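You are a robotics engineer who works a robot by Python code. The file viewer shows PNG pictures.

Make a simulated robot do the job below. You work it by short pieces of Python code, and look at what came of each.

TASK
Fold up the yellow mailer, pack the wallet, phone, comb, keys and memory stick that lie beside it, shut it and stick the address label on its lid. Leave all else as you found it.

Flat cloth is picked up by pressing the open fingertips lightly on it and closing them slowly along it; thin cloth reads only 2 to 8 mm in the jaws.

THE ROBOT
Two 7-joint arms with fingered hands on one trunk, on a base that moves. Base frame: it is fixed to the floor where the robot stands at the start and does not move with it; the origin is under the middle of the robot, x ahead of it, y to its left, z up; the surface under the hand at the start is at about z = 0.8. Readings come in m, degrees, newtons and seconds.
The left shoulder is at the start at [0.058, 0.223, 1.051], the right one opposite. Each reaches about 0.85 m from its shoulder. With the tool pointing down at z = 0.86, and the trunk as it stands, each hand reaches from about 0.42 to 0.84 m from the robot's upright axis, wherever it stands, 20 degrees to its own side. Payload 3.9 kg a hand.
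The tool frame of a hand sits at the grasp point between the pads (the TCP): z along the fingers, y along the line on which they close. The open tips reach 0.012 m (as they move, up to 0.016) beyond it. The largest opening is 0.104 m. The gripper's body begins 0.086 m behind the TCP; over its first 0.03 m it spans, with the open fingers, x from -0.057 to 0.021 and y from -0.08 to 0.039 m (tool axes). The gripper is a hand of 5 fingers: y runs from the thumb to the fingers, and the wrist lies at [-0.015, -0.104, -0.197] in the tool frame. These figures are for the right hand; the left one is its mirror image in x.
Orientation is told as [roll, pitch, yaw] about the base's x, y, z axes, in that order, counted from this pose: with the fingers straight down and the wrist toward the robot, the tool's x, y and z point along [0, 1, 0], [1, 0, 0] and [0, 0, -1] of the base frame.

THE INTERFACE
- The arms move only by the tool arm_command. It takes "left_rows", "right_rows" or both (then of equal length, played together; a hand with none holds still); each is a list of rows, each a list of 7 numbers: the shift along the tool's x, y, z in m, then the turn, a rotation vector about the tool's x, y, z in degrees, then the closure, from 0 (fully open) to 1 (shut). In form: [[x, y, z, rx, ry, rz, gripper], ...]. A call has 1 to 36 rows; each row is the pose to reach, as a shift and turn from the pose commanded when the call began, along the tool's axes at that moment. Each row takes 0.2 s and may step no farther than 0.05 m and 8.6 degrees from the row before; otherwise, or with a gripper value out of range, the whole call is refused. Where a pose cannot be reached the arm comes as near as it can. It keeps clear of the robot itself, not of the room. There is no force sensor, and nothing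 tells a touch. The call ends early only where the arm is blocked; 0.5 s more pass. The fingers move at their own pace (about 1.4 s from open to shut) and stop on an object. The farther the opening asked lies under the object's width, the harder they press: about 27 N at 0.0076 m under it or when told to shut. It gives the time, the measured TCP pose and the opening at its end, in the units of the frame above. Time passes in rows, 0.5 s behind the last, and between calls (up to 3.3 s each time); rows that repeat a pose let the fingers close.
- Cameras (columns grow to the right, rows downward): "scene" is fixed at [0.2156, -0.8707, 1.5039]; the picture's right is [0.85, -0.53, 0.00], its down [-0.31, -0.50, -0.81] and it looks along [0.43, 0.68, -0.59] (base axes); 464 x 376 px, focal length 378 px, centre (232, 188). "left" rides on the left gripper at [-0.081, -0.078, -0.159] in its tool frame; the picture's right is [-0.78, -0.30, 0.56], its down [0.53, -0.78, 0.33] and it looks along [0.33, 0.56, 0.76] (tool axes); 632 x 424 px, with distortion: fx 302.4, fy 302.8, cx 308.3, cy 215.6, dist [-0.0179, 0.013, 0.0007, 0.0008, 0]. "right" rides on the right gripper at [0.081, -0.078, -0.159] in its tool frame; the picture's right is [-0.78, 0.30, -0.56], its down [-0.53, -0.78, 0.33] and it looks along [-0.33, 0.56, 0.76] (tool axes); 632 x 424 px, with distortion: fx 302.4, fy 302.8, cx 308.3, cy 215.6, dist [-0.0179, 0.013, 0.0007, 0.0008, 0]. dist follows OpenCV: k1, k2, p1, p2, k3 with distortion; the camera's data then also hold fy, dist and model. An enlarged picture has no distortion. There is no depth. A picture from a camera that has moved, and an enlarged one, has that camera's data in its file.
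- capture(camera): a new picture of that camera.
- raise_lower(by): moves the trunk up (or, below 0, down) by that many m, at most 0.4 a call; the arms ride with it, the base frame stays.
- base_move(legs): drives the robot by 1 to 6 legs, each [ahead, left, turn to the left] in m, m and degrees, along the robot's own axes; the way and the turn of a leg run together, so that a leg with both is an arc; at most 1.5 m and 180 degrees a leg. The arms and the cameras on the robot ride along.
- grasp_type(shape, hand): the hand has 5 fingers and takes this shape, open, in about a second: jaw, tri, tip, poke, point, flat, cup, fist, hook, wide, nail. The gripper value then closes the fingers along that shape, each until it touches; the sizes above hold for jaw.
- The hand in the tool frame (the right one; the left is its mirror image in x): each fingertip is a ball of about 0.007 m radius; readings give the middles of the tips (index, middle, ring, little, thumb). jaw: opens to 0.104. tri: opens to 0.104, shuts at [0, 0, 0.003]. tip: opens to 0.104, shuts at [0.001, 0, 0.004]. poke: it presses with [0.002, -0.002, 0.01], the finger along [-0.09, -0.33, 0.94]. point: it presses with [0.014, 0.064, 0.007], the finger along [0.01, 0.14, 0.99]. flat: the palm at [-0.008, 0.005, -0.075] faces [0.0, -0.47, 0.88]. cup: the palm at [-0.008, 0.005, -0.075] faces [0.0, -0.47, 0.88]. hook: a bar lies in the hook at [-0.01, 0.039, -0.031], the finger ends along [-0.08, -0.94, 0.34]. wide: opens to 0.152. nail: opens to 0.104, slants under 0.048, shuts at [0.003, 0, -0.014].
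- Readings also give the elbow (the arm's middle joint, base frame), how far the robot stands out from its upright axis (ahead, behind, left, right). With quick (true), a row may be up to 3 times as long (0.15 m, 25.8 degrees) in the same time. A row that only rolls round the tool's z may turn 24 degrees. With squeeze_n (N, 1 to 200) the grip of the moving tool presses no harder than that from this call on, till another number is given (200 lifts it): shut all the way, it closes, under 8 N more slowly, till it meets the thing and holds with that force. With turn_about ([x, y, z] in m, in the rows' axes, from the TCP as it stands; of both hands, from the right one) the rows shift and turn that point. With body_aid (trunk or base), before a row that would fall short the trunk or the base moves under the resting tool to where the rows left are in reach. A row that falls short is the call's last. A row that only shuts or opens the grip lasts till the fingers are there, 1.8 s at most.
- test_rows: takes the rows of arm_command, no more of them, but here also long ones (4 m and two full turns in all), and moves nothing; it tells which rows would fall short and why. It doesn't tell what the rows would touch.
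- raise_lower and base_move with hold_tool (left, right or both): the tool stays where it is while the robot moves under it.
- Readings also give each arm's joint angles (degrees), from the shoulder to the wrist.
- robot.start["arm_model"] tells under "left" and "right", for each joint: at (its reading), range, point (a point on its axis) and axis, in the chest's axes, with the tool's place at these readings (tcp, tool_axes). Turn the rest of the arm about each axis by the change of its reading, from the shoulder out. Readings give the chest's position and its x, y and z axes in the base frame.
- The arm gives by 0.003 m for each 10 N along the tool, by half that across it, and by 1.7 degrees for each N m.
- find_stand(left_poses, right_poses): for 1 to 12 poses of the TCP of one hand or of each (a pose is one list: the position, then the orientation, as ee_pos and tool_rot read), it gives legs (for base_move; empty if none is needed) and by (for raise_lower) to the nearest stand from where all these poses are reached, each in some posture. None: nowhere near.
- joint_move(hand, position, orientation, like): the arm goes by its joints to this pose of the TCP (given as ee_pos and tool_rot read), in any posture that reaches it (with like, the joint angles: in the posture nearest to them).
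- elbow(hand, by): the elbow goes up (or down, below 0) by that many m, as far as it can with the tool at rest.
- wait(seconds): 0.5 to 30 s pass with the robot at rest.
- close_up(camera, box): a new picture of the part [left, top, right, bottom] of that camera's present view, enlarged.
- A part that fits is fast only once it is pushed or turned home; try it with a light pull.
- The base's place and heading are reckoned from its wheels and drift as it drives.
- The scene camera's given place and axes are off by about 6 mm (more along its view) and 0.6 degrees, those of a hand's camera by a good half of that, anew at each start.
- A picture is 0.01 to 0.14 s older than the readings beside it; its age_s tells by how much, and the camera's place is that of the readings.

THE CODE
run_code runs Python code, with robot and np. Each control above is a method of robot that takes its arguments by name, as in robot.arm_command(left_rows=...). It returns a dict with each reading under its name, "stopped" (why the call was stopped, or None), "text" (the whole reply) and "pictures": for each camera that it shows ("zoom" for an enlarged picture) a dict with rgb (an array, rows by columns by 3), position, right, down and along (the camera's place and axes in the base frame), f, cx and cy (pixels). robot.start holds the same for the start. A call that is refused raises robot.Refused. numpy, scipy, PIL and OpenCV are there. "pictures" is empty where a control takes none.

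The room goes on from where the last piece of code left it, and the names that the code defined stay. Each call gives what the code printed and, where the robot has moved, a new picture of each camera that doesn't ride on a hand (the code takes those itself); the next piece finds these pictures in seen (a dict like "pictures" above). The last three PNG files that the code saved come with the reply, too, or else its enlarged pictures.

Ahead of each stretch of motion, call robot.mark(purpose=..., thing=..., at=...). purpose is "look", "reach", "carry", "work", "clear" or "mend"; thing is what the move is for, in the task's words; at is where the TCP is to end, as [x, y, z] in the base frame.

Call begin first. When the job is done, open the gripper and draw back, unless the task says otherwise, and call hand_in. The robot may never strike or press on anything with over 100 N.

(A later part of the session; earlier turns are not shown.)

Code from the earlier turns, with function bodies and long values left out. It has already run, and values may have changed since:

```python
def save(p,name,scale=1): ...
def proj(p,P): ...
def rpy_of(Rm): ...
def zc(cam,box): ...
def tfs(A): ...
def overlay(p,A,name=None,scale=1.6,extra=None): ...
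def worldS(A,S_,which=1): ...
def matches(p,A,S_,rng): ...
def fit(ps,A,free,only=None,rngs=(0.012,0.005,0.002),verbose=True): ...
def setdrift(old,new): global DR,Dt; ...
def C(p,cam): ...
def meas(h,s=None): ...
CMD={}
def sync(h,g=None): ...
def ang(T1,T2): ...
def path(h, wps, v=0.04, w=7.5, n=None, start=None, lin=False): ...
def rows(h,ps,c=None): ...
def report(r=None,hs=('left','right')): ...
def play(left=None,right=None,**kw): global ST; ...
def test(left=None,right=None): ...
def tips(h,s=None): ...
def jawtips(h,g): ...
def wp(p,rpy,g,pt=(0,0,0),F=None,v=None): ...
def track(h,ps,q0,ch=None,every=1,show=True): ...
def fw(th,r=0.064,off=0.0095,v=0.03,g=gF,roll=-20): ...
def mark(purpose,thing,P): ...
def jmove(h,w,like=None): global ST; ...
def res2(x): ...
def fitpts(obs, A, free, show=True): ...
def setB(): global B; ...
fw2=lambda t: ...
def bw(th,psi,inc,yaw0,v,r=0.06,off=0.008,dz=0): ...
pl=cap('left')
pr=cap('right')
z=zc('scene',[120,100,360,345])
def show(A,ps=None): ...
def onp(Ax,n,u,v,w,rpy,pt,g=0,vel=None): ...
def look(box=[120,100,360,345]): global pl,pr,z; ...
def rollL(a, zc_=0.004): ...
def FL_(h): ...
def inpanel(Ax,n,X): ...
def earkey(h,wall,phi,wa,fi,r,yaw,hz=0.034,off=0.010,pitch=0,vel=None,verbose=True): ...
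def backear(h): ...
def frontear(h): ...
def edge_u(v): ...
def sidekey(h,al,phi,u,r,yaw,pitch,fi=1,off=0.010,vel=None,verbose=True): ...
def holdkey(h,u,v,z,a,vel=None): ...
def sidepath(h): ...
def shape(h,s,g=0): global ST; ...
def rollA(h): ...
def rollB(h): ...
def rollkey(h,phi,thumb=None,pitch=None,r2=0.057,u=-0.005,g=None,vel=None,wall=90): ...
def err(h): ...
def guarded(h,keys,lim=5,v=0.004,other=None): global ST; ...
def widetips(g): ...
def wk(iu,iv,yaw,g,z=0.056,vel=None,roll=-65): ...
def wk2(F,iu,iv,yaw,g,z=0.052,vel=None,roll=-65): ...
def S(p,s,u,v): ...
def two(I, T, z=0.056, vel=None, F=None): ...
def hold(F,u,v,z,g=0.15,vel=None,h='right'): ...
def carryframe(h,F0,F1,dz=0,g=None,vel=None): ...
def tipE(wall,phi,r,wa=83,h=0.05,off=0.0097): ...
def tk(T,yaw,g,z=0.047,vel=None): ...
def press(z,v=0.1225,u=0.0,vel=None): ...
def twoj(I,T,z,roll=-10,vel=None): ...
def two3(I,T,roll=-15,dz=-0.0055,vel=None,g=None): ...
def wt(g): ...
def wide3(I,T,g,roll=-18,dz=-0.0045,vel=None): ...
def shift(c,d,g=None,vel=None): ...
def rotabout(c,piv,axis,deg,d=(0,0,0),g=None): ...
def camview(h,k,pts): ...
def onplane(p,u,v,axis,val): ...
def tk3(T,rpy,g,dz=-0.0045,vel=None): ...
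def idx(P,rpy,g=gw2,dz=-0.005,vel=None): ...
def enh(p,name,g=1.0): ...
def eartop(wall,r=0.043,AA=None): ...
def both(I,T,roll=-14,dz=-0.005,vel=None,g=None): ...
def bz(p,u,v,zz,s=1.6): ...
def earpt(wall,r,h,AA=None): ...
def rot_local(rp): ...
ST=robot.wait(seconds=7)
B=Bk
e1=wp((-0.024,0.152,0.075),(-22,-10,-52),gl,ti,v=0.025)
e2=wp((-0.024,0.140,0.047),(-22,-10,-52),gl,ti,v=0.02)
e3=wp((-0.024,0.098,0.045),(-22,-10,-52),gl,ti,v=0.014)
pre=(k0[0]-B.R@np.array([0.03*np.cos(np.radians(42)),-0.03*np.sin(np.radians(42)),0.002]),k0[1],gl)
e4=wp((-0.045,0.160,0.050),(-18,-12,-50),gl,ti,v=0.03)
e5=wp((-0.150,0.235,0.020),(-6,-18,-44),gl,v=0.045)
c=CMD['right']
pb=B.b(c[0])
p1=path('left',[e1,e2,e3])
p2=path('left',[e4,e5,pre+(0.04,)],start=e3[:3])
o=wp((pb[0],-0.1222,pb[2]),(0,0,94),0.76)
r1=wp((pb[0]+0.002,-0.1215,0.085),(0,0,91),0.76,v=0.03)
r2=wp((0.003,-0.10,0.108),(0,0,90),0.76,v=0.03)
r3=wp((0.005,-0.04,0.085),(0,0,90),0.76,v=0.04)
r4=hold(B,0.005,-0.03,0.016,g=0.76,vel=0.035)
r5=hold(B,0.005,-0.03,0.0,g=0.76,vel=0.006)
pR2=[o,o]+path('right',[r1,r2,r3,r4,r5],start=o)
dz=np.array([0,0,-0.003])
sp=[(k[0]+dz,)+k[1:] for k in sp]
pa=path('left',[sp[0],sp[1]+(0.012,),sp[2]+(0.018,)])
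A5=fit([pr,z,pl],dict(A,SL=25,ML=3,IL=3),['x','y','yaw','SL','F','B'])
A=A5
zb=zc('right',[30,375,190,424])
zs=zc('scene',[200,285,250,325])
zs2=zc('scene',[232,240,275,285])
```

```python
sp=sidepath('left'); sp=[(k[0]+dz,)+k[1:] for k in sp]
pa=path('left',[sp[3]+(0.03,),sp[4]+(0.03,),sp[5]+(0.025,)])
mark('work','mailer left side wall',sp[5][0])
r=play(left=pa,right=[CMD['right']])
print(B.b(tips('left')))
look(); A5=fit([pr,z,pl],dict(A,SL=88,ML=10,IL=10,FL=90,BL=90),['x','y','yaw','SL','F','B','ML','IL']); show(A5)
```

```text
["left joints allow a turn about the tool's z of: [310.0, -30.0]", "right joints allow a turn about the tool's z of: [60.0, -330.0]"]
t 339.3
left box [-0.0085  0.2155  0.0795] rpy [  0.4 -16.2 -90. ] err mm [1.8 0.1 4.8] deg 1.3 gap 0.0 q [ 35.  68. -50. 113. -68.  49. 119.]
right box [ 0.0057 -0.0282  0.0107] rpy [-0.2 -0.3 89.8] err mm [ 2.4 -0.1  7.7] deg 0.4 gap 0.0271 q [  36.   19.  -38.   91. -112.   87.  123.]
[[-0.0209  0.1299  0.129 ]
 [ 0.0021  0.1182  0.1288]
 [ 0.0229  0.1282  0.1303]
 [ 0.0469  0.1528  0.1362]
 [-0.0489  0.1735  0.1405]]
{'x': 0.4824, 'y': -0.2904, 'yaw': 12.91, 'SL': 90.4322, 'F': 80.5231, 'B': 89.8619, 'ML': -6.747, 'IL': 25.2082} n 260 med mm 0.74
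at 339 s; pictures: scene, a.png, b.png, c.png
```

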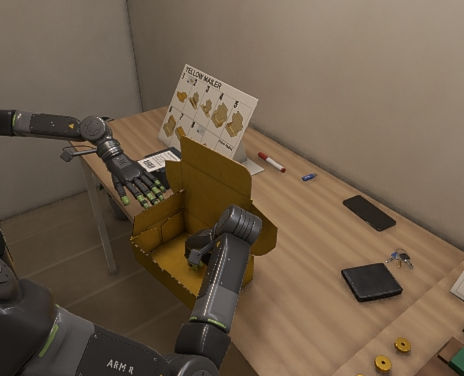

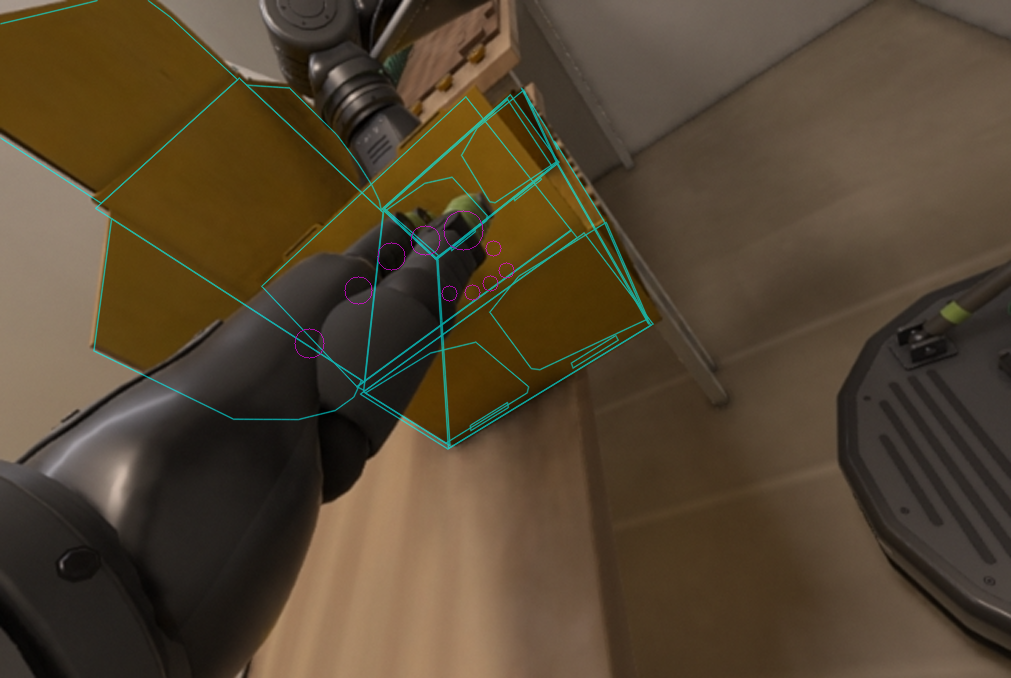

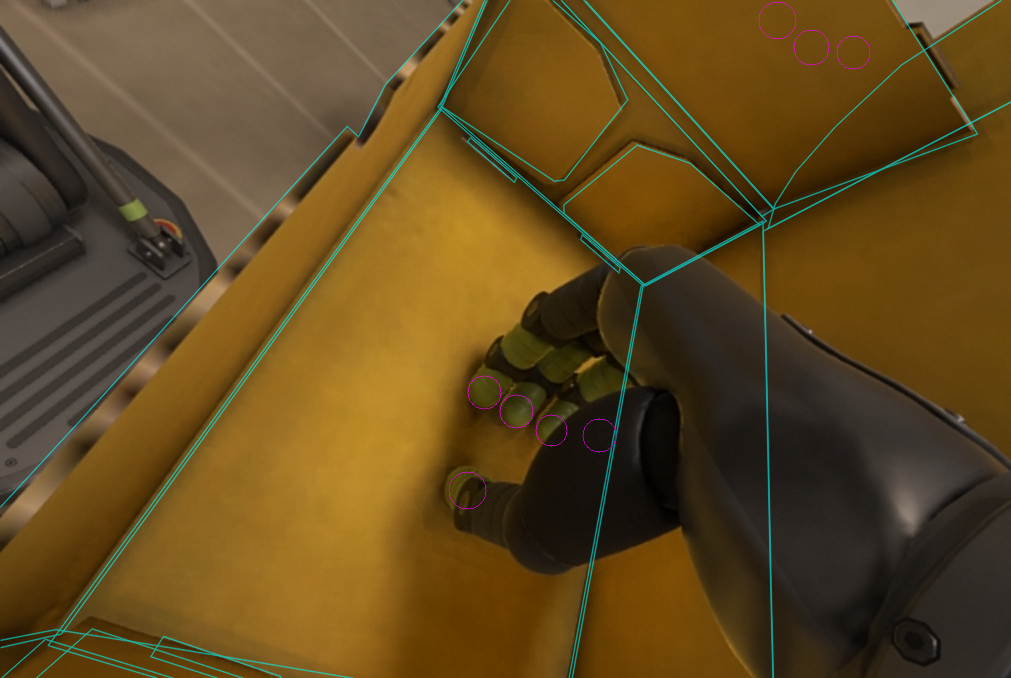

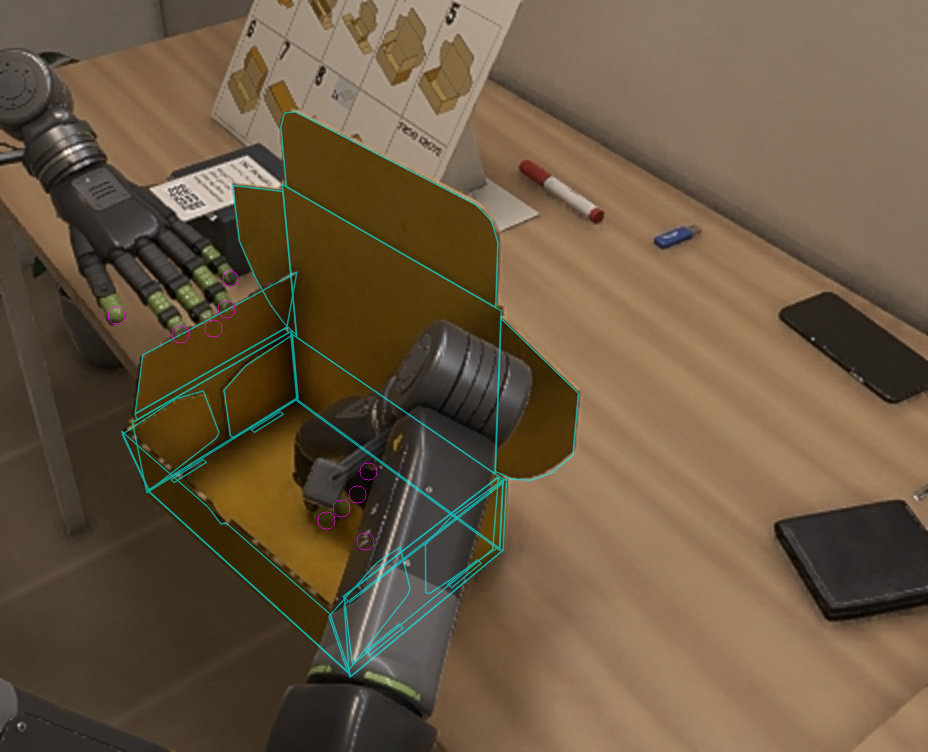

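```python
A=dict(A5,F=82,SL=90,ML=9,IL=9); setB()
ks=rollA('left')
for k in ks: print(B.b(k[0]),np.round(rpy_of(B.R.T@k[1]),1),round(k[2],2),'thumb',B.b(k[0]+k[1]@jawtips('left',k[2])[4]),'wrist',B.b(k[0]+k[1]@np.array([0.015,-0.104,-0.197])))
p=path('left',ks,v=0.02,w=6); test(left=p); track('left',p,ST['left_joint angles'],every=4)
ks2=rollB('left')
for k in ks2: print(B.b(k[0]),np.round(rpy_of(B.R.T@k[1]),1),round(k[2],2))
print(B.b(np.array([[0.562,0.047,0.872],[0.522,0.067,0.876],[0.522,0.15,0.876]])))
```

```text
phi 25 finger [-0.1079  0.1393] g 0.00
phi 55 finger [-0.0807  0.1234] g 0.00
phi 80 finger [-0.0665  0.1014] g 0.30
phi 105 finger [-0.0626  0.0756] g 0.38
[-0.005   0.1585  0.1087] [ -0. -35. -90.] 0.0 thumb [-0.005   0.2065  0.0727] wrist [0.01   0.3567 0.2105]
[-0.005   0.1313  0.0929] [ -0. -35. -90.] 0.0 thumb [-0.005   0.1793  0.0568] wrist [0.01   0.3295 0.1946]
[-0.005   0.1046  0.0803] [  0.  -34.3 -90. ] 0.3 thumb [-0.005   0.14    0.0534] wrist [0.01   0.3014 0.1845]
[-0.005   0.1004  0.0642] [  0.  -22.6 -90. ] 0.38 thumb [-0.005   0.1366  0.0465] wrist [0.01   0.2722 0.2059]
9 rows: every row is in reach
left fingertips at the last pose, as now bent (base frame): [[0.461, -0.272, 0.933], [0.487, -0.279, 0.934], [0.505, -0.264, 0.934], [0.522, -0.235, 0.937], [0.424, -0.235, 0.938]]
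0 [ 35.  66. -48. 112. -64.  49. 117.] err 0.000 0.0 margin 32 elbow [-0.21  0.58  0.27] wrist [0.   0.37 0.24]
4 [ 29.  55. -45. 107. -57.  45. 106.] err 0.000 0.0 margin 37 elbow [-0.21  0.54  0.22] wrist [0.01 0.33 0.2 ]
8 [ 40.  51. -58. 108. -79.  43. 128.] err 0.000 0.0 margin 36 elbow [-0.17  0.52  0.22] wrist [0.01 0.27 0.21]
phi 130 finger [-0.0698  0.0507] g 0.49
phi 152 finger [-0.0841  0.0332] g 0.64
phi 168 finger [-0.098   0.0245] g 0.77
[-0.005   0.1035  0.0494] [  0.   -9.1 -90. ] 0.49
[-0.005   0.11    0.0376] [  0.    0.9 -90. ] 0.64
[-0.005   0.1167  0.0297] [  0.    3.7 -90. ] 0.77
[[0.153  0.311  0.0684]
 [0.1185 0.3395 0.0724]
 [0.137  0.4204 0.0724]]
at 339 s; pictures: scene
```

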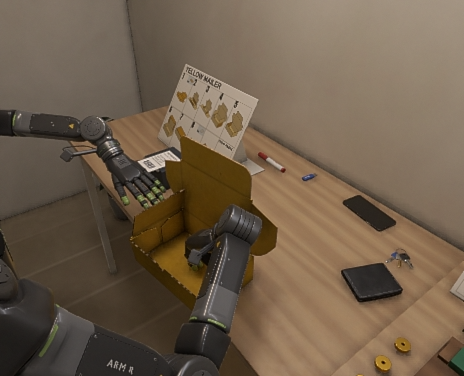

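```python
shape('left','jaw')
print(B.b(tips('left')))
p=path('left',ks,v=0.018,w=6)
mark('work','mailer left roll-over',ks[-1][0])
r=play(left=p,right=[CMD['right']])
print(B.b(tips('left')))
look(); A5=fit([pr,z,pl],dict(A,SL=89,ML=52,IL=52,FL=90,BL=90),['x','y','yaw','SL','F','B','ML','IL']); show(A5)
```

```text
t 340.2 None [[-0.0066, 0.0583, 0.0027], [0.0102, 0.0635, 0.0032], [0.0279, 0.0657, -0.0028], [0.0434, 0.059, -0.0212], [-0.0077, -0.0538, 0.0024]]
[[-0.0172  0.159   0.0924]
 [-0.0004  0.1541  0.0935]
 [ 0.0173  0.1538  0.0999]
 [ 0.0326  0.1655  0.1159]
 [-0.0194  0.2669  0.062 ]]
["left joints allow a turn about the tool's z of: [360.0, -20.0]", "right joints allow a turn about the tool's z of: [60.0, -150.0]"]
t 343.0
left box [-0.0029  0.1021  0.0683] rpy [  0.4 -23.6 -90. ] err mm [2.1 1.7 4.1] deg 1.0 gap 0.0617 q [ 42.  52. -60. 109. -76.  41. 126.]
right box [ 0.0055 -0.0246  0.0112] rpy [-0.2 -0.4 90.5] err mm [2.2 3.4 8.2] deg 0.5 gap 0.0276 q [  36.   19.  -38.   91. -112.   87.  123.]
[[-0.0088  0.0652  0.0799]
 [ 0.0077  0.0642  0.0819]
 [ 0.0232  0.0653  0.0838]
 [ 0.0399  0.0678  0.0962]
 [-0.003   0.1356  0.05  ]]
{'x': 0.4829, 'y': -0.2906, 'yaw': 12.8666, 'SL': 90.5006, 'F': 81.9762, 'B': 89.9721, 'ML': 81.7194, 'IL': 11.3067} n 249 med mm 0.77
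at 343 s; pictures: scene, a.png, b.png, c.png
```

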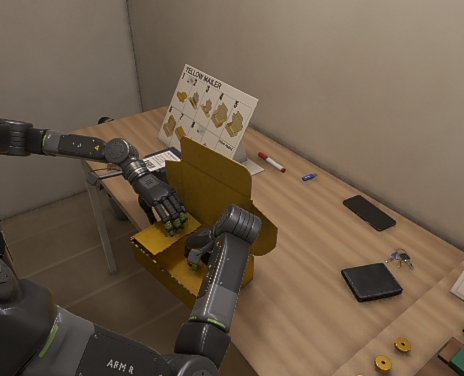

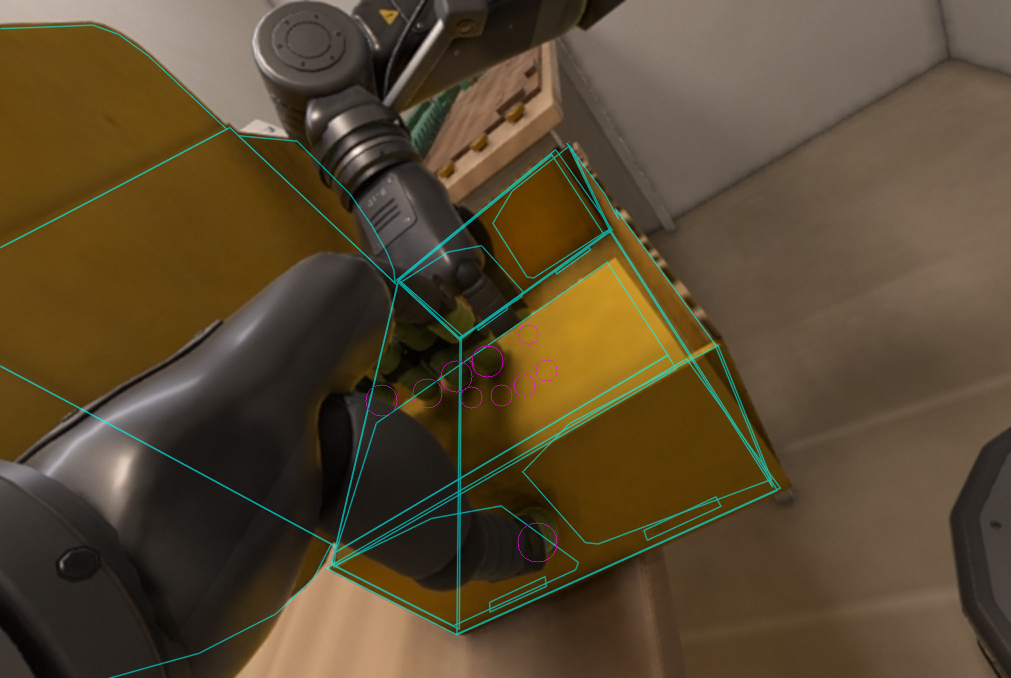

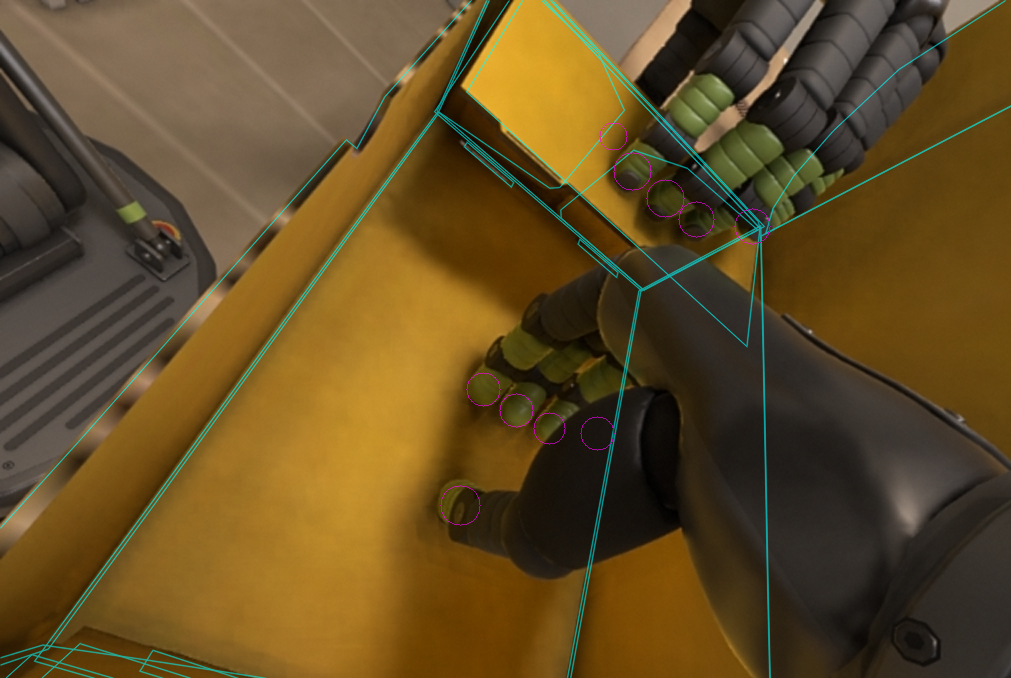

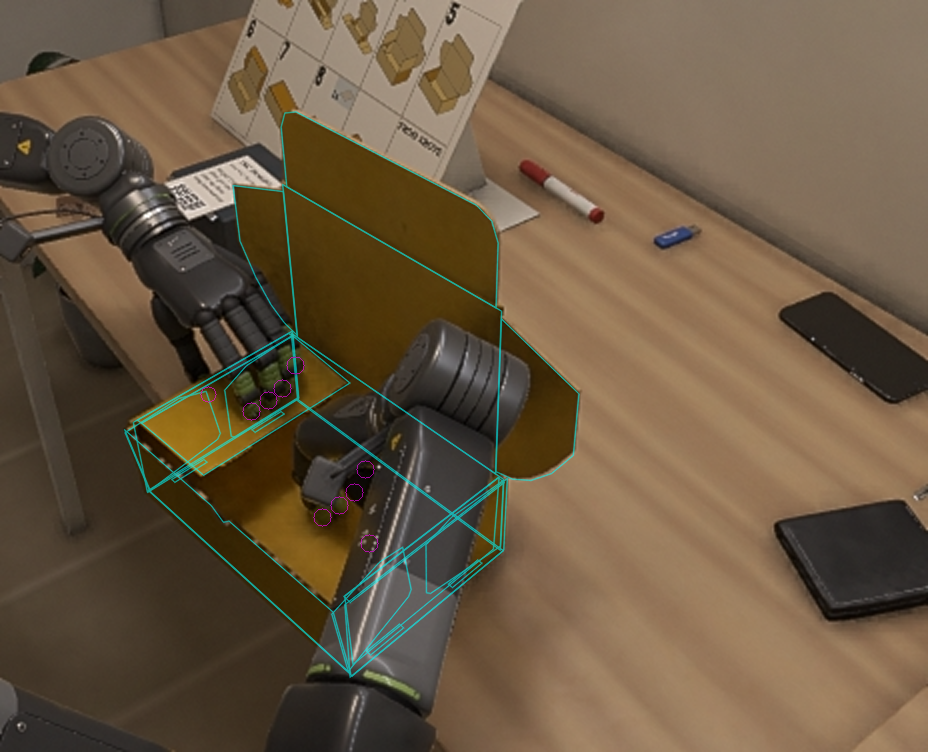

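```python
zl=zc('left',[410,200,470,240]); save(zl,'a.png'); print(zl['f'],B.b(zl['position']))
zl2=zc('left',[335,82,371,106]); save(zl2,'b.png')
zs=zc('scene',[178,225,203,250]); save(zs,'c.png')
```

```text
3165.9 [-0.0848  0.2333  0.1827]
at 343 s; pictures: a.png, b.png, c.png
```

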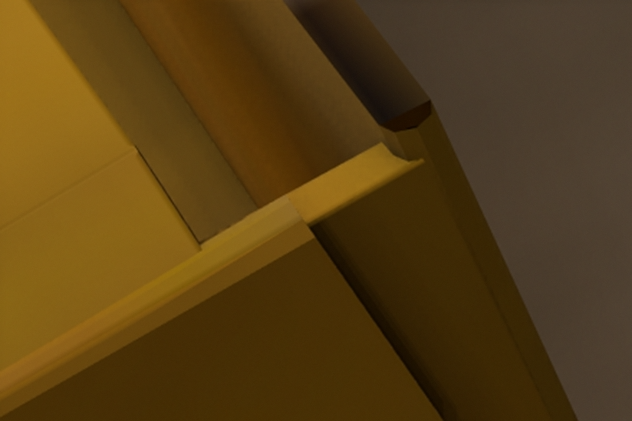

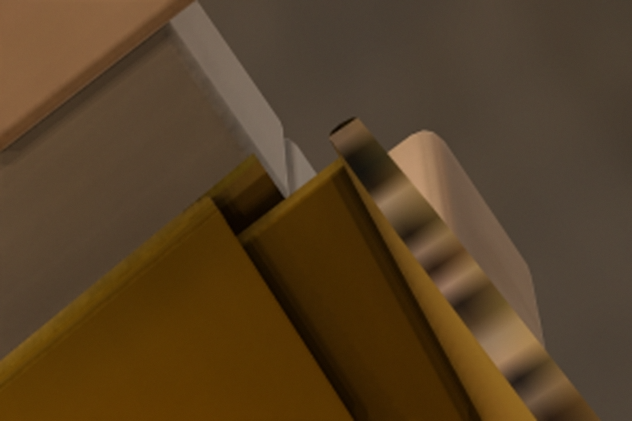

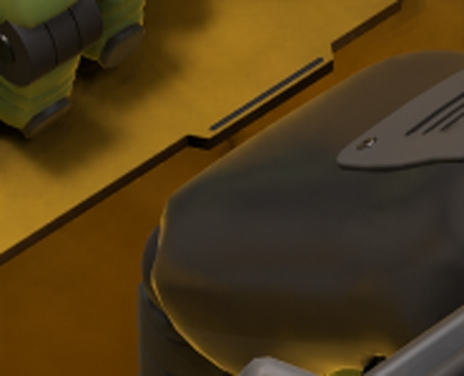

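```python
A=dict(A5,ML=60,IL=36); setB()
c=CMD['right']; g0=0.0; mt=jawtips('right',g0)[1]
kF=wp((-0.014,-0.035,0.0005),(0,29,20),g0,mt,v=0.006)
kF1=wp((-0.015,-0.035,0.016),(0,29,20),g0,mt,v=0.02)
kF2=wp((-0.018,-0.036,0.045),(0,26,24),g0,mt,v=0.03)
k1=shift(c,(-0.012,-0.004,0.035),vel=0.02)
k2=wp((-0.030,-0.042,0.075),(0,12,62),0.50,v=0.03)
k3=wp((-0.055,-0.048,0.088),(0,23,35),0.1,v=0.03)
p=path('right',[k1,k2,k3,kF2,kF1,kF]); test(right=p); track('right',p,ST['right_joint angles'],every=6)
for k in p: print(np.round(B.b(k[0]+jawtips('right',k[2])[[0,3,4]]@k[1].T),3).tolist(), np.round(B.b(k[0]+k[1]@np.array([0.081,-0.078,-0.159])),3))
```

```text
16 rows: right hand would fall short: row 9, 10, 11, 12, 13, 14, 15, 16 (row 9: joint 6, 7 at its end (1 is at the shoulder); short by 0.004 m and 3.0 degrees; another posture of the arm reaches the last pose; with body_aid the robot looks for a place from which the rows are in reach)
right fingertips at the last pose, as now bent (base frame): [[0.44, -0.332, 0.823], [0.45, -0.346, 0.824], [0.46, -0.36, 0.828], [0.475, -0.368, 0.837], [0.41, -0.359, 0.847]]
0 [  36.   20.  -38.   93. -111.   89.  124.] err 0.000 0.0 margin 26 elbow [-0.25 -0.27  0.14] wrist [ 0.01 -0.13  0.22]
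6 [  36.   20.  -38.  113. -131.  101.  170.] err 0.000 0.0 margin 2 elbow [-0.25 -0.27  0.14] wrist [-0.05 -0.1   0.3 ]
12 [  17.   -1.  -19.  117. -164.  115.  172.] err 0.007 12.8 margin 0 elbow [-0.31 -0.15  0.08] wrist [-0.08 -0.09  0.26]
15 [  18.   -1.  -19.  112. -164.  115.  172.] err 0.005 11.4 margin 0 elbow [-0.31 -0.14  0.08] wrist [-0.06 -0.09  0.25]
[[-0.01, -0.01, 0.019], [0.039, -0.008, 0.037], [-0.003, -0.05, 0.02]] [-0.084 -0.108  0.182]
[[-0.015, -0.012, 0.035], [0.033, -0.01, 0.052], [-0.009, -0.052, 0.036]] [-0.09  -0.109  0.198]
[[-0.018, -0.011, 0.045], [0.03, -0.014, 0.062], [-0.017, -0.058, 0.049]] [-0.101 -0.094  0.214]
[[-0.019, -0.011, 0.054], [0.029, -0.019, 0.071], [-0.025, -0.063, 0.06]] [-0.11  -0.079  0.227]
[[-0.02, -0.011, 0.06], [0.027, -0.024, 0.078], [-0.034, -0.068, 0.07]] [-0.116 -0.063  0.237]
[[-0.02, -0.011, 0.064], [0.025, -0.029, 0.082], [-0.043, -0.071, 0.078]] [-0.121 -0.046  0.245]
[[-0.02, -0.011, 0.066], [0.023, -0.033, 0.085], [-0.055, -0.075, 0.085]] [-0.121 -0.031  0.252]
[[-0.02, -0.011, 0.068], [0.022, -0.038, 0.086], [-0.067, -0.078, 0.093]] [-0.119 -0.017  0.259]
[[-0.019, -0.013, 0.067], [0.019, -0.044, 0.087], [-0.079, -0.079, 0.1]] [-0.116 -0.004  0.263]
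[[-0.019, -0.015, 0.065], [0.016, -0.05, 0.085], [-0.093, -0.078, 0.106]] [-0.111  0.009  0.265]
[[-0.022, -0.017, 0.058], [0.008, -0.056, 0.079], [-0.108, -0.074, 0.106]] [-0.108  0.02   0.261]
[[-0.024, -0.021, 0.044], [0.003, -0.062, 0.065], [-0.119, -0.069, 0.098]] [-0.101  0.028  0.25 ]
[[-0.021, -0.019, 0.022], [0.005, -0.061, 0.042], [-0.116, -0.061, 0.079]] [-0.088  0.036  0.229]
[[-0.02, -0.019, 0.011], [0.005, -0.062, 0.031], [-0.115, -0.06, 0.069]] [-0.084  0.038  0.219]
[[-0.02, -0.019, 0.004], [0.006, -0.062, 0.024], [-0.115, -0.06, 0.063]] [-0.084  0.038  0.212]
[[-0.019, -0.019, 0.001], [0.006, -0.062, 0.022], [-0.115, -0.06, 0.06]] [-0.084  0.037  0.209]
at 343 s; pictures: scene
```

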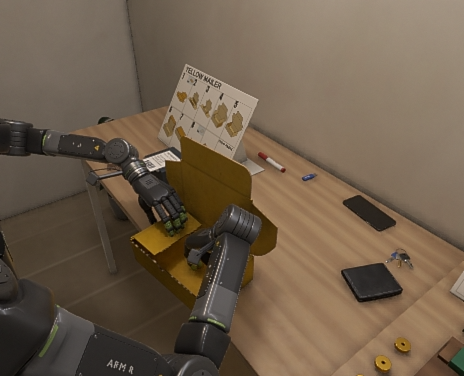

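```python
kb=[(k[0]+np.array([0,0,-0.004])+B.R@np.array([-0.001,-0.0015,0]),)+k[1:] for k in rollB('left')]
p=path('left',kb[:2],v=0.012,w=5)
print([round(k[2],3) for k in p])
mark('work','mailer left roll-over',kb[1][0])
r=play(left=p,right=[CMD['right']])
print(B.b(tips('left')))
look(); A5=fit([pr,z,pl],dict(A,SL=89,ML=75,IL=75),['x','y','yaw','SL','F','B','IL']); overlay(pl,A5,'a.png'); overlay(pr,A5,'b.png')
c0=proj(pl,B.w((-0.076,0.122,0.08))); zl=zc('left',[c0[0]-30,c0[1]-20,c0[0]+30,c0[1]+20]); save(zl,'c.png'); print(zl['f'],B.b(zl['position']))
```

```text
phi 130 finger [-0.0698  0.0507] g 0.49
phi 152 finger [-0.0841  0.0332] g 0.64
phi 168 finger [-0.098   0.0245] g 0.77
[0.418, 0.456, 0.498, 0.567, 0.636]
["left joints allow a turn about the tool's z of: [340.0, -10.0]", "right joints allow a turn about the tool's z of: [60.0, -330.0]"]
t 344.5
left box [-0.0057  0.108   0.038 ] rpy [  0.3   0.1 -89.9] err mm [ 0.3 -0.5  4.4] deg 0.8 gap 0.0443 q [  55.   45.  -71.  110. -102.   56.  154.]
right box [ 0.0057 -0.0276  0.0114] rpy [-0.2  0.3 90.2] err mm [2.9 0.  8.4] deg 0.4 gap 0.027 q [  36.   19.  -38.   91. -112.   87.  123.]
[[-0.0109  0.08    0.034 ]
 [ 0.0053  0.0779  0.0344]
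 [ 0.0217  0.0818  0.0376]
 [ 0.0375  0.0802  0.0497]
 [-0.0055  0.1354  0.0356]]
{'x': 0.4796, 'y': -0.2922, 'yaw': 13.0919, 'SL': 86.6817, 'F': 85.6963, 'B': 89.2901, 'IL': 72.5602} n 232 med mm 0.75
3174.6 [-0.0887  0.1832  0.195 ]
at 345 s; pictures: scene, a.png, b.png, c.png
```

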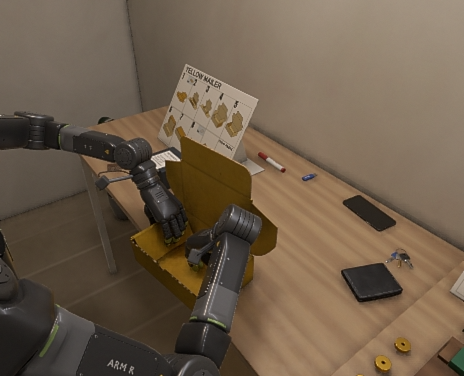

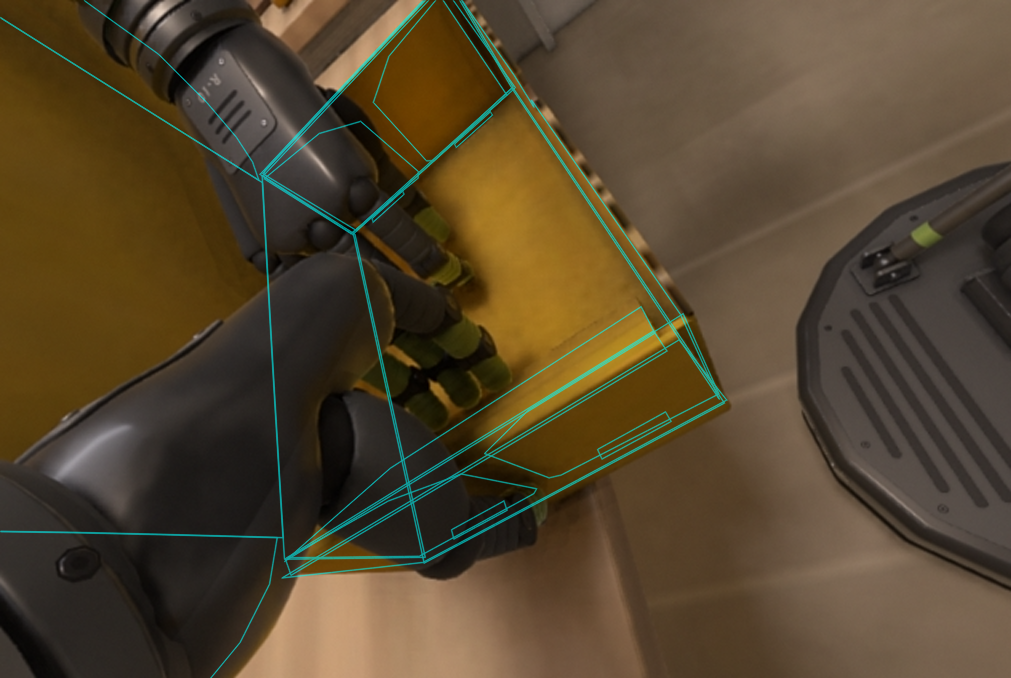

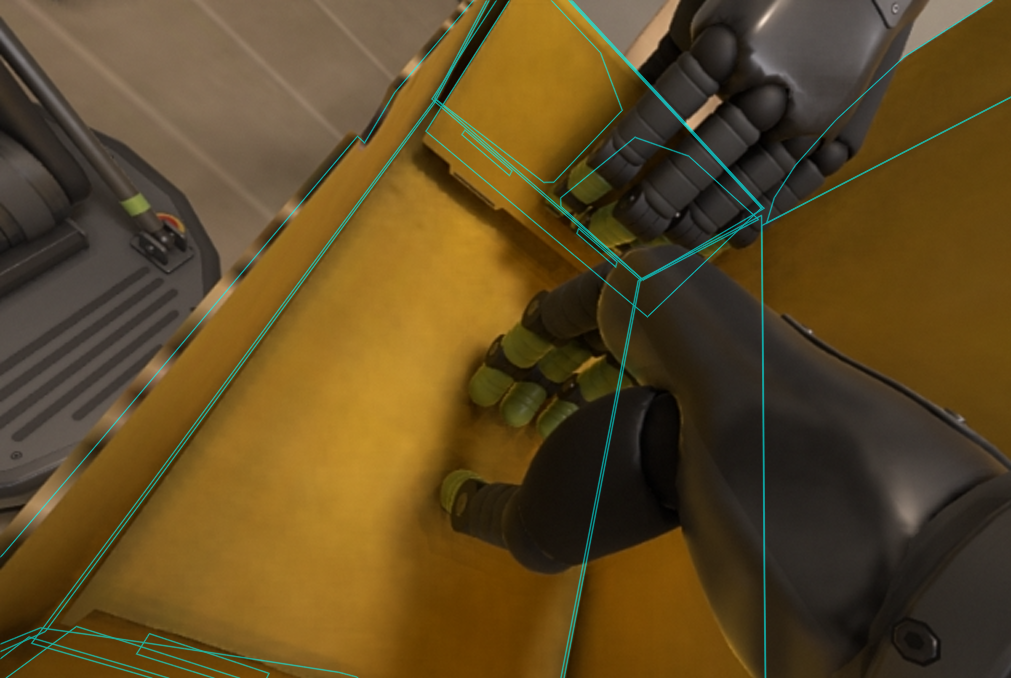

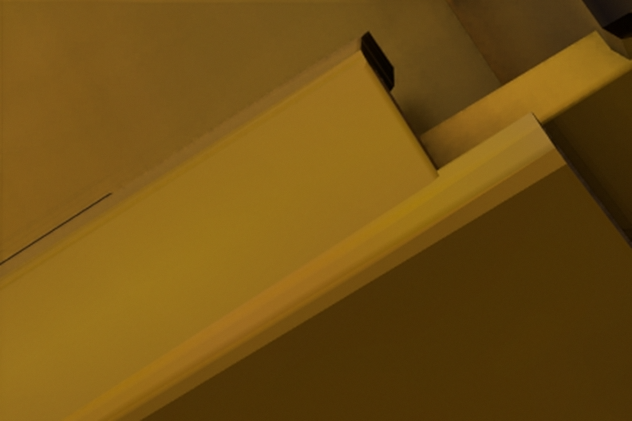

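```python
kf=wp((-0.006,0.1215,0.0225),(0,1,-90),0.90); kf2=(kf[0],kf[1],1.0)
p=path('left',[kb[2],kf],v=0.007,w=5); print([round(k[2],3) for k in p])
p+=[kf2,kf2,kf2]
mark('work','mailer left roll-over',kf[0])
r=play(left=p,squeeze_n=12)
print(B.b(tips('left')))
look(); overlay(pl,dict(A,ML=85,IL=95),'a.png')
c0=proj(pl,B.w((-0.076,0.122,0.08))); zl=zc('left',[c0[0]-30,c0[1]-20,c0[0]+30,c0[1]+20]); save(zl,'c.png'); print(zl['f'],B.b(zl['position']))
c0=proj(pr,B.w((-0.045,0.118,0.0))); zr=zc('right',[c0[0]-33,c0[1]-25,c0[0]+33,c0[1]+25]); enh(zr,'b.png',0.8)
```

```text
[0.71, 0.791, 0.9]
["left joints allow a turn about the tool's z of: [340.0, -10.0]"]
t 347.1
left box [-0.0053  0.1199  0.0301] rpy [  0.3   0.  -89.8] err mm [ 0.7 -1.6  7.6] deg 1.1 gap 0.0255 q [  53.   47.  -71.  110. -101.   55.  152.]
right box [ 0.0059 -0.0273  0.0113] rpy [-0.3 -0.1 90.5] err mm [3.  0.3 8.3] deg 0.3 gap 0.025 q [  36.   19.  -38.   91. -112.   87.  123.]
[[-0.0112  0.1031  0.0265]
 [ 0.006   0.1017  0.0272]
 [ 0.0213  0.1023  0.0311]
 [ 0.0377  0.1034  0.0415]
 [-0.0052  0.1362  0.0278]]
3174.6 [-0.0888  0.1928  0.1884]
at 347 s; pictures: scene, a.png, c.png, b.png
```

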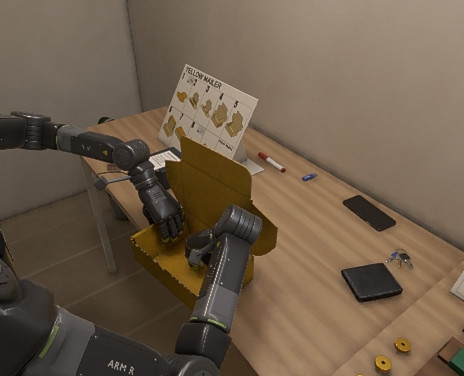

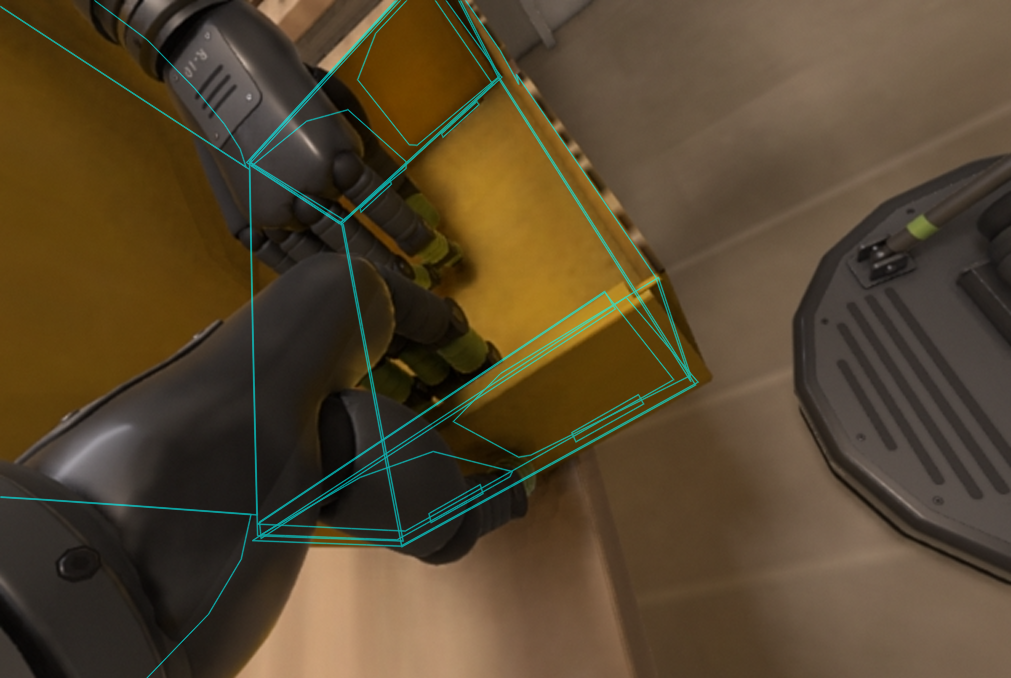

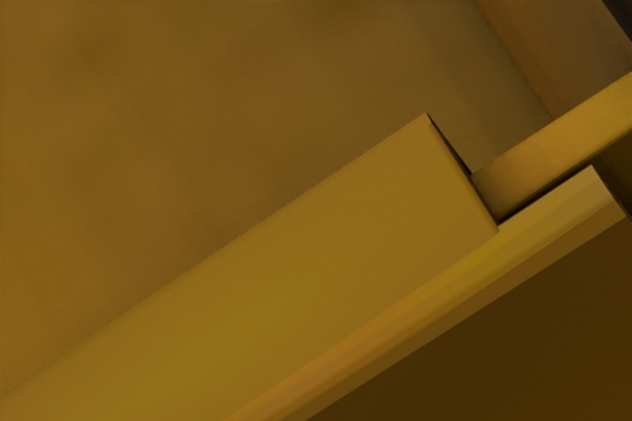

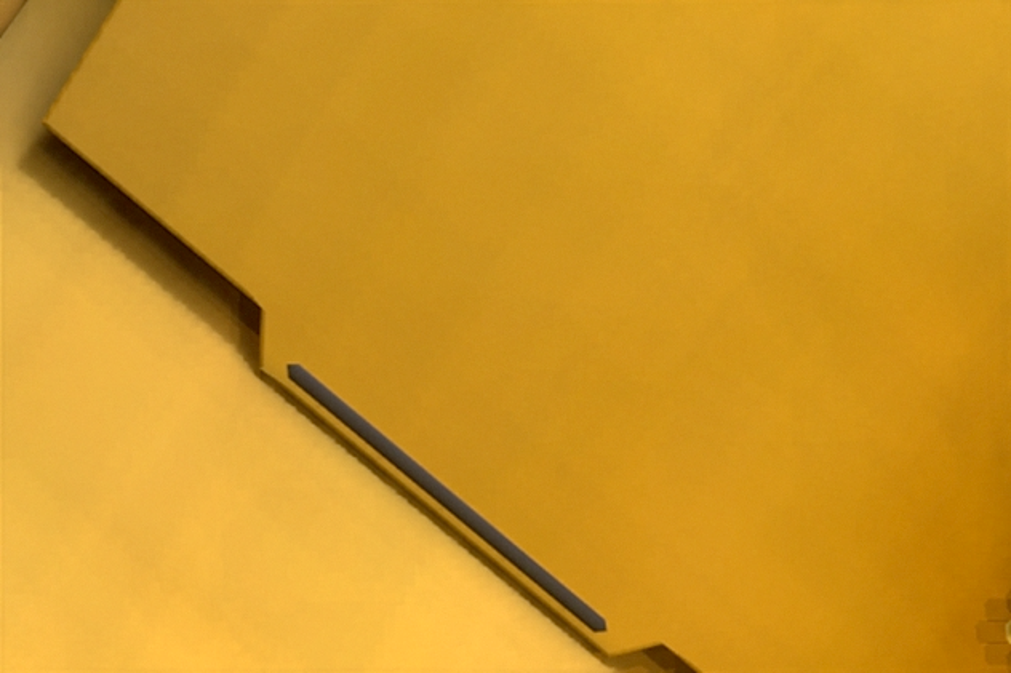

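```python
c=CMD['left']; th=tips('left')[4]
k=rotabout(c,th-np.array([0,0,0.0076]),(1,0,0),-5,d=(0,0.002,0.003))
print(B.b(k[0]),rpy_of(B.R.T@k[1]))
mark('work','mailer left roll-over',k[0])
p=path('left',[k],n=3); p+=[p[-1]]*2
r=play(left=p,squeeze_n=200)
print(B.b(tips('left')))
look(); overlay(pl,dict(A,ML=85,IL=95),'a.png')
c0=proj(pl,B.w((-0.076,0.122,0.08))); zl=zc('left',[c0[0]-25,c0[1]-20,c0[0]+35,c0[1]+20]); save(zl,'c.png'); print(zl['f'],B.b(zl['position']))
c0=proj(pr,B.w((-0.045,0.118,0.0))); zr=zc('right',[c0[0]-33,c0[1]-25,c0[0]+33,c0[1]+25]); enh(zr,'b.png',0.8)
```

```text
[-0.006   0.1238  0.0268] [ -0.  -4. -90.]
["left joints allow a turn about the tool's z of: [350.0, -20.0]"]
t 348.7
left box [-0.0051  0.1247  0.0303] rpy [  0.2  -4.6 -90.3] err mm [0.9 1.  3.5] deg 0.7 gap 0.0099 q [ 51.  50. -69. 109. -96.  51. 146.]
right box [ 0.0059 -0.0265  0.011 ] rpy [-0.3  0.  90.5] err mm [3.  1.1 8. ] deg 0.3 gap 0.026 q [  36.   19.  -38.   91. -112.   87.  123.]
[[-0.0107  0.1144  0.0282]
 [ 0.0059  0.1131  0.0296]
 [ 0.0213  0.1126  0.0318]
 [ 0.0372  0.1143  0.0436]
 [-0.0047  0.1332  0.0292]]
3176.8 [-0.0877  0.2117  0.1825]
at 349 s; pictures: scene, a.png, c.png, b.png
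```

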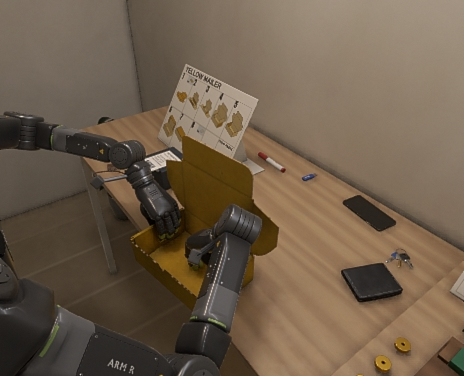

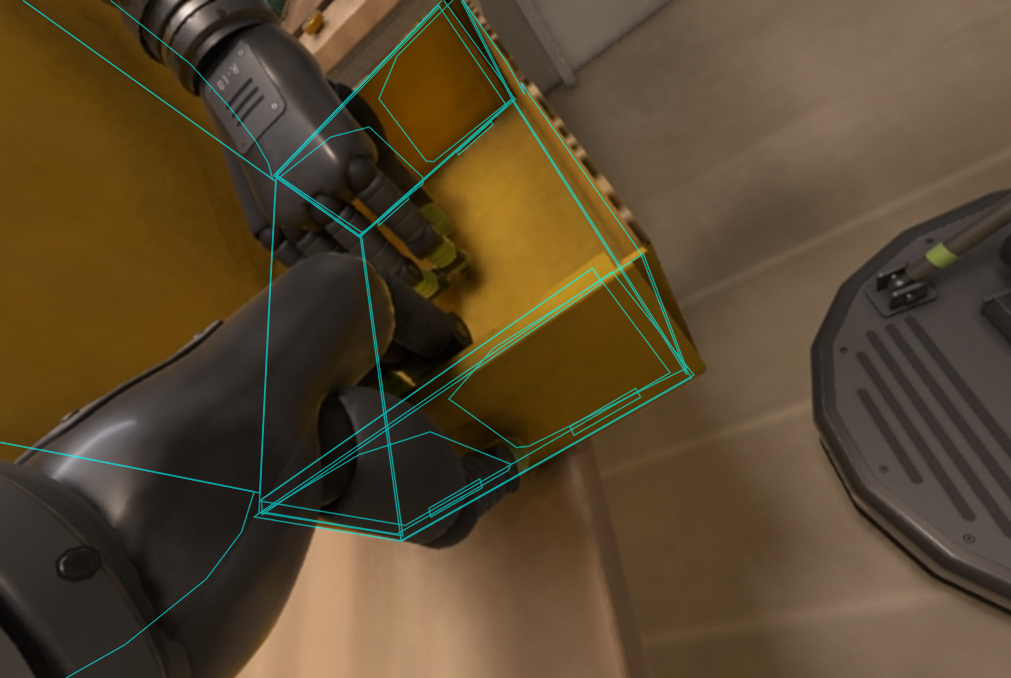

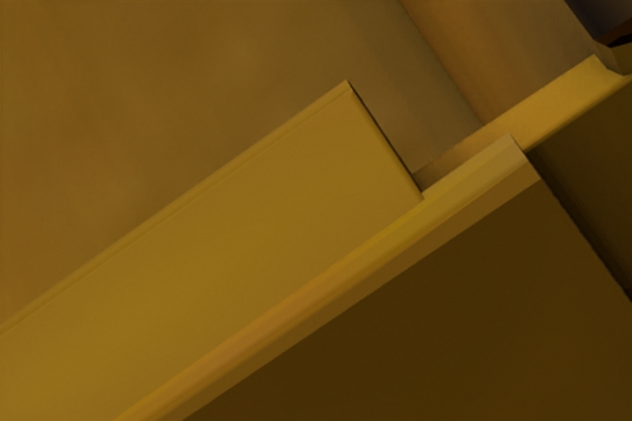

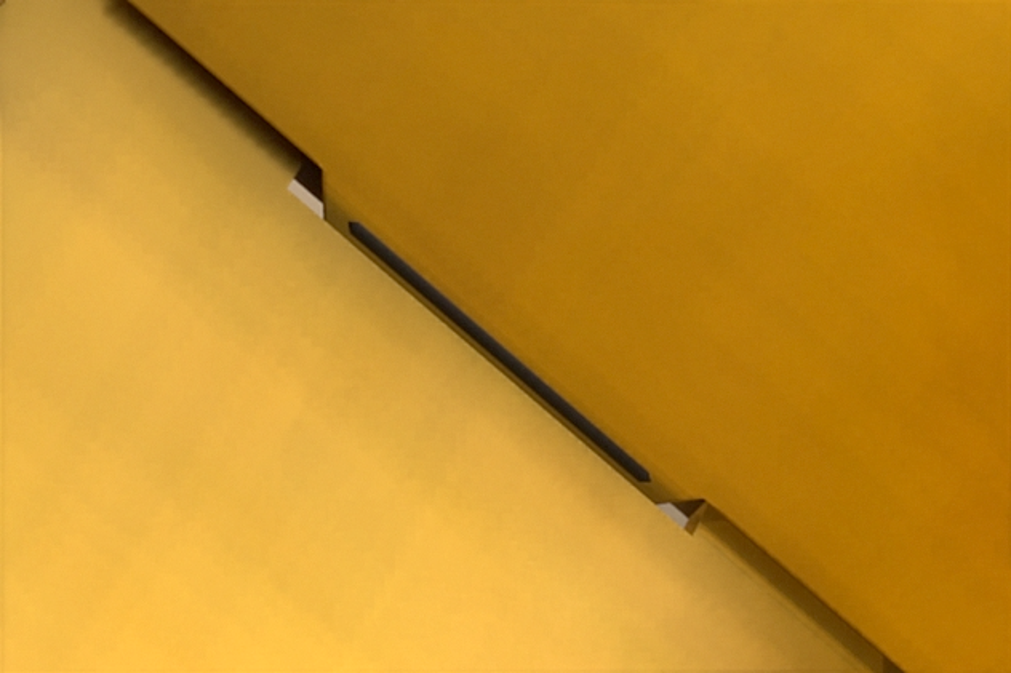

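```python
import inspect
look()
A.update(ML=85,IL=95)
save(pl['rgb'],'a.png') if False else None
enh(pl,'a.png',1.0); enh(pr,'b.png',1.0); 
zz=zc('scene',[0,0,464,376]); enh(zz,'c.png',1.0)
report()
```

```text
left box [-0.0051  0.1247  0.0303] rpy [  0.2  -4.6 -90.3] err mm [0.9 1.  3.5] deg 0.7 gap 0.0099 q [ 51.  50. -69. 109. -96.  51. 146.]
right box [ 0.0059 -0.0265  0.011 ] rpy [-0.3  0.  90.5] err mm [3.  1.1 8. ] deg 0.3 gap 0.026 q [  36.   19.  -38.   91. -112.   87.  123.]
at 349 s; pictures: a.png, b.png, c.png
```

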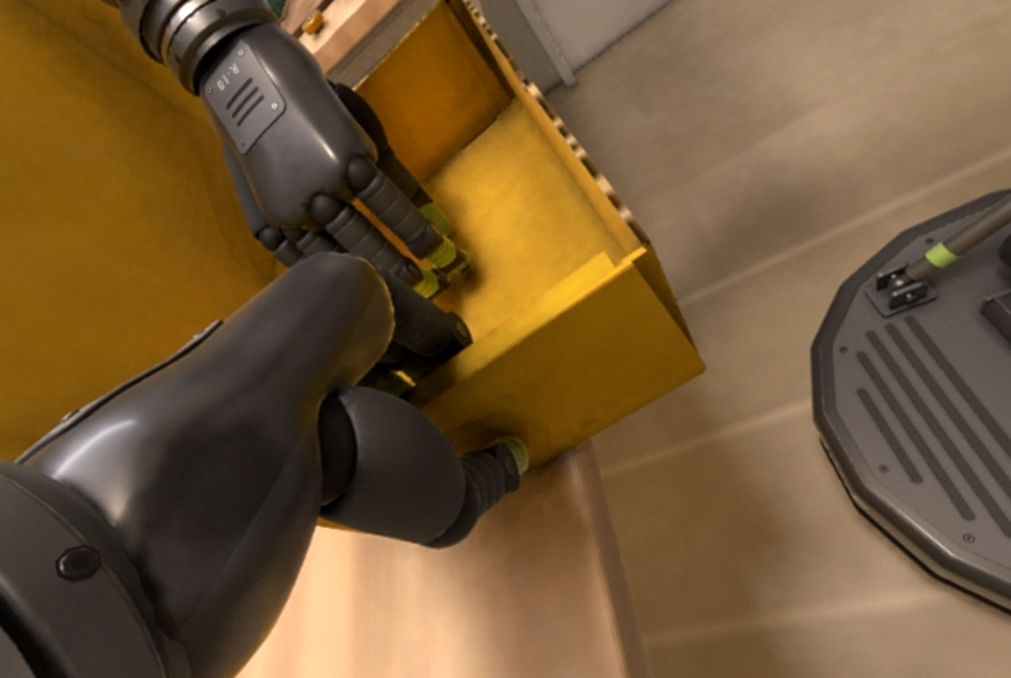

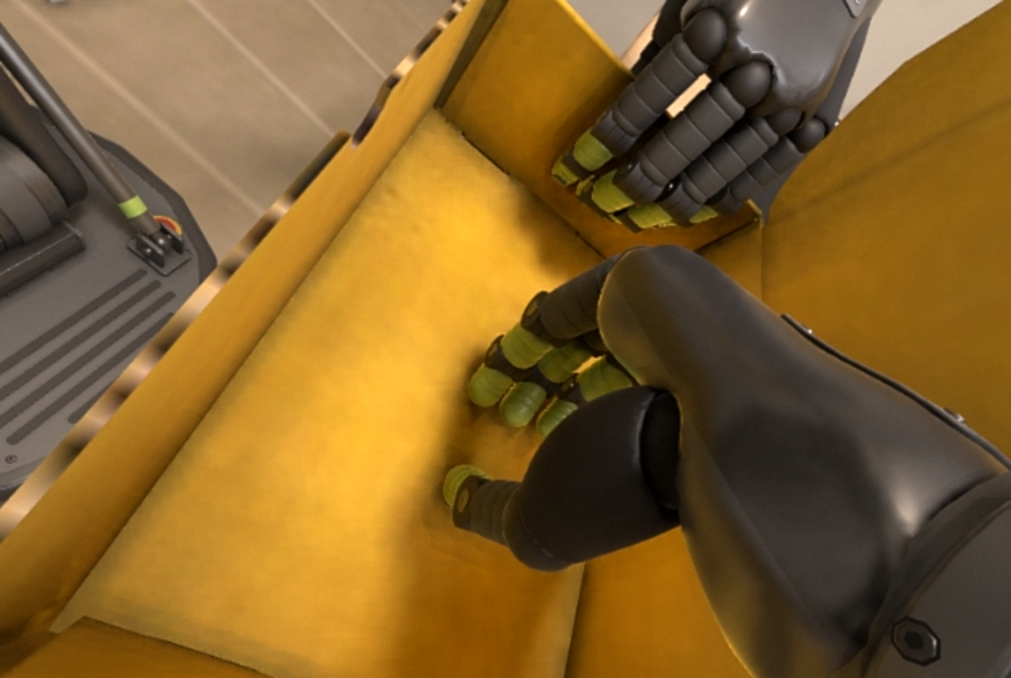

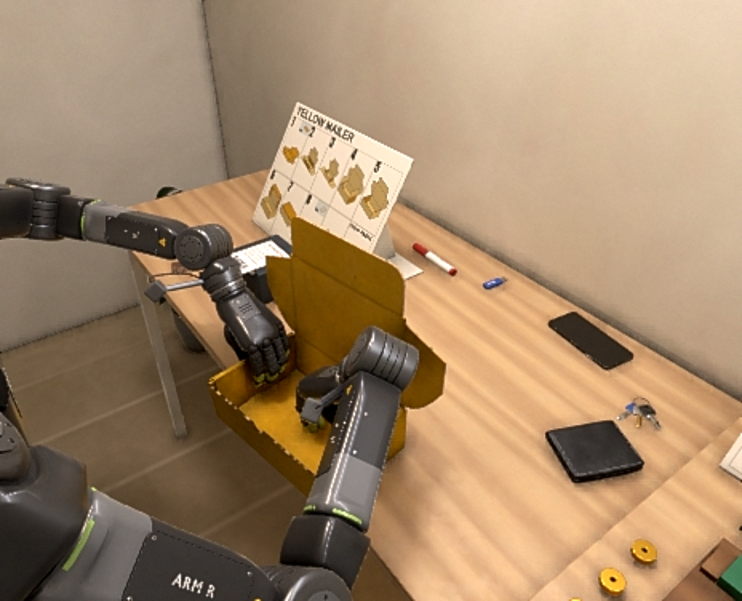

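```python
def slotzoom(name,pt=(-0.045,0.118,0.002),w=54,h=36,g=0.8):
    c=proj(pr,B.w(pt)); q=zc('right',[c[0]-w,c[1]-h,c[0]+w,c[1]+h]); enh(q,name,g); return q
q0=slotzoom('a.png')
mark('work','left roll-over of the mailer',CMD['left'][0])
play(left=[CMD['left']]*2,squeeze_n=4)
look(); q1=slotzoom('b.png')
c=proj(pl,B.w((-0.07,0.119,0.08))); q=zc('left',[c[0]-54,c[1]-36,c[0]+54,c[1]+36]); enh(q,'c.png',0.8)
```

```text
["left joints allow a turn about the tool's z of: [350.0, -20.0]"]
t 349.5
left box [-0.0053  0.122   0.0315] rpy [  0.3  -4.8 -90.1] err mm [ 0.7 -1.7  4.7] deg 0.9 gap 0.0109 q [ 51.  50. -69. 109. -96.  51. 146.]
right box [ 0.0052 -0.0259  0.012 ] rpy [-0.3 -0.4 90.5] err mm [2.3 1.7 9. ] deg 0.5 gap 0.0233 q [  36.   19.  -38.   91. -112.   87.  123.]
at 350 s; pictures: scene, a.png, b.png, c.png
```

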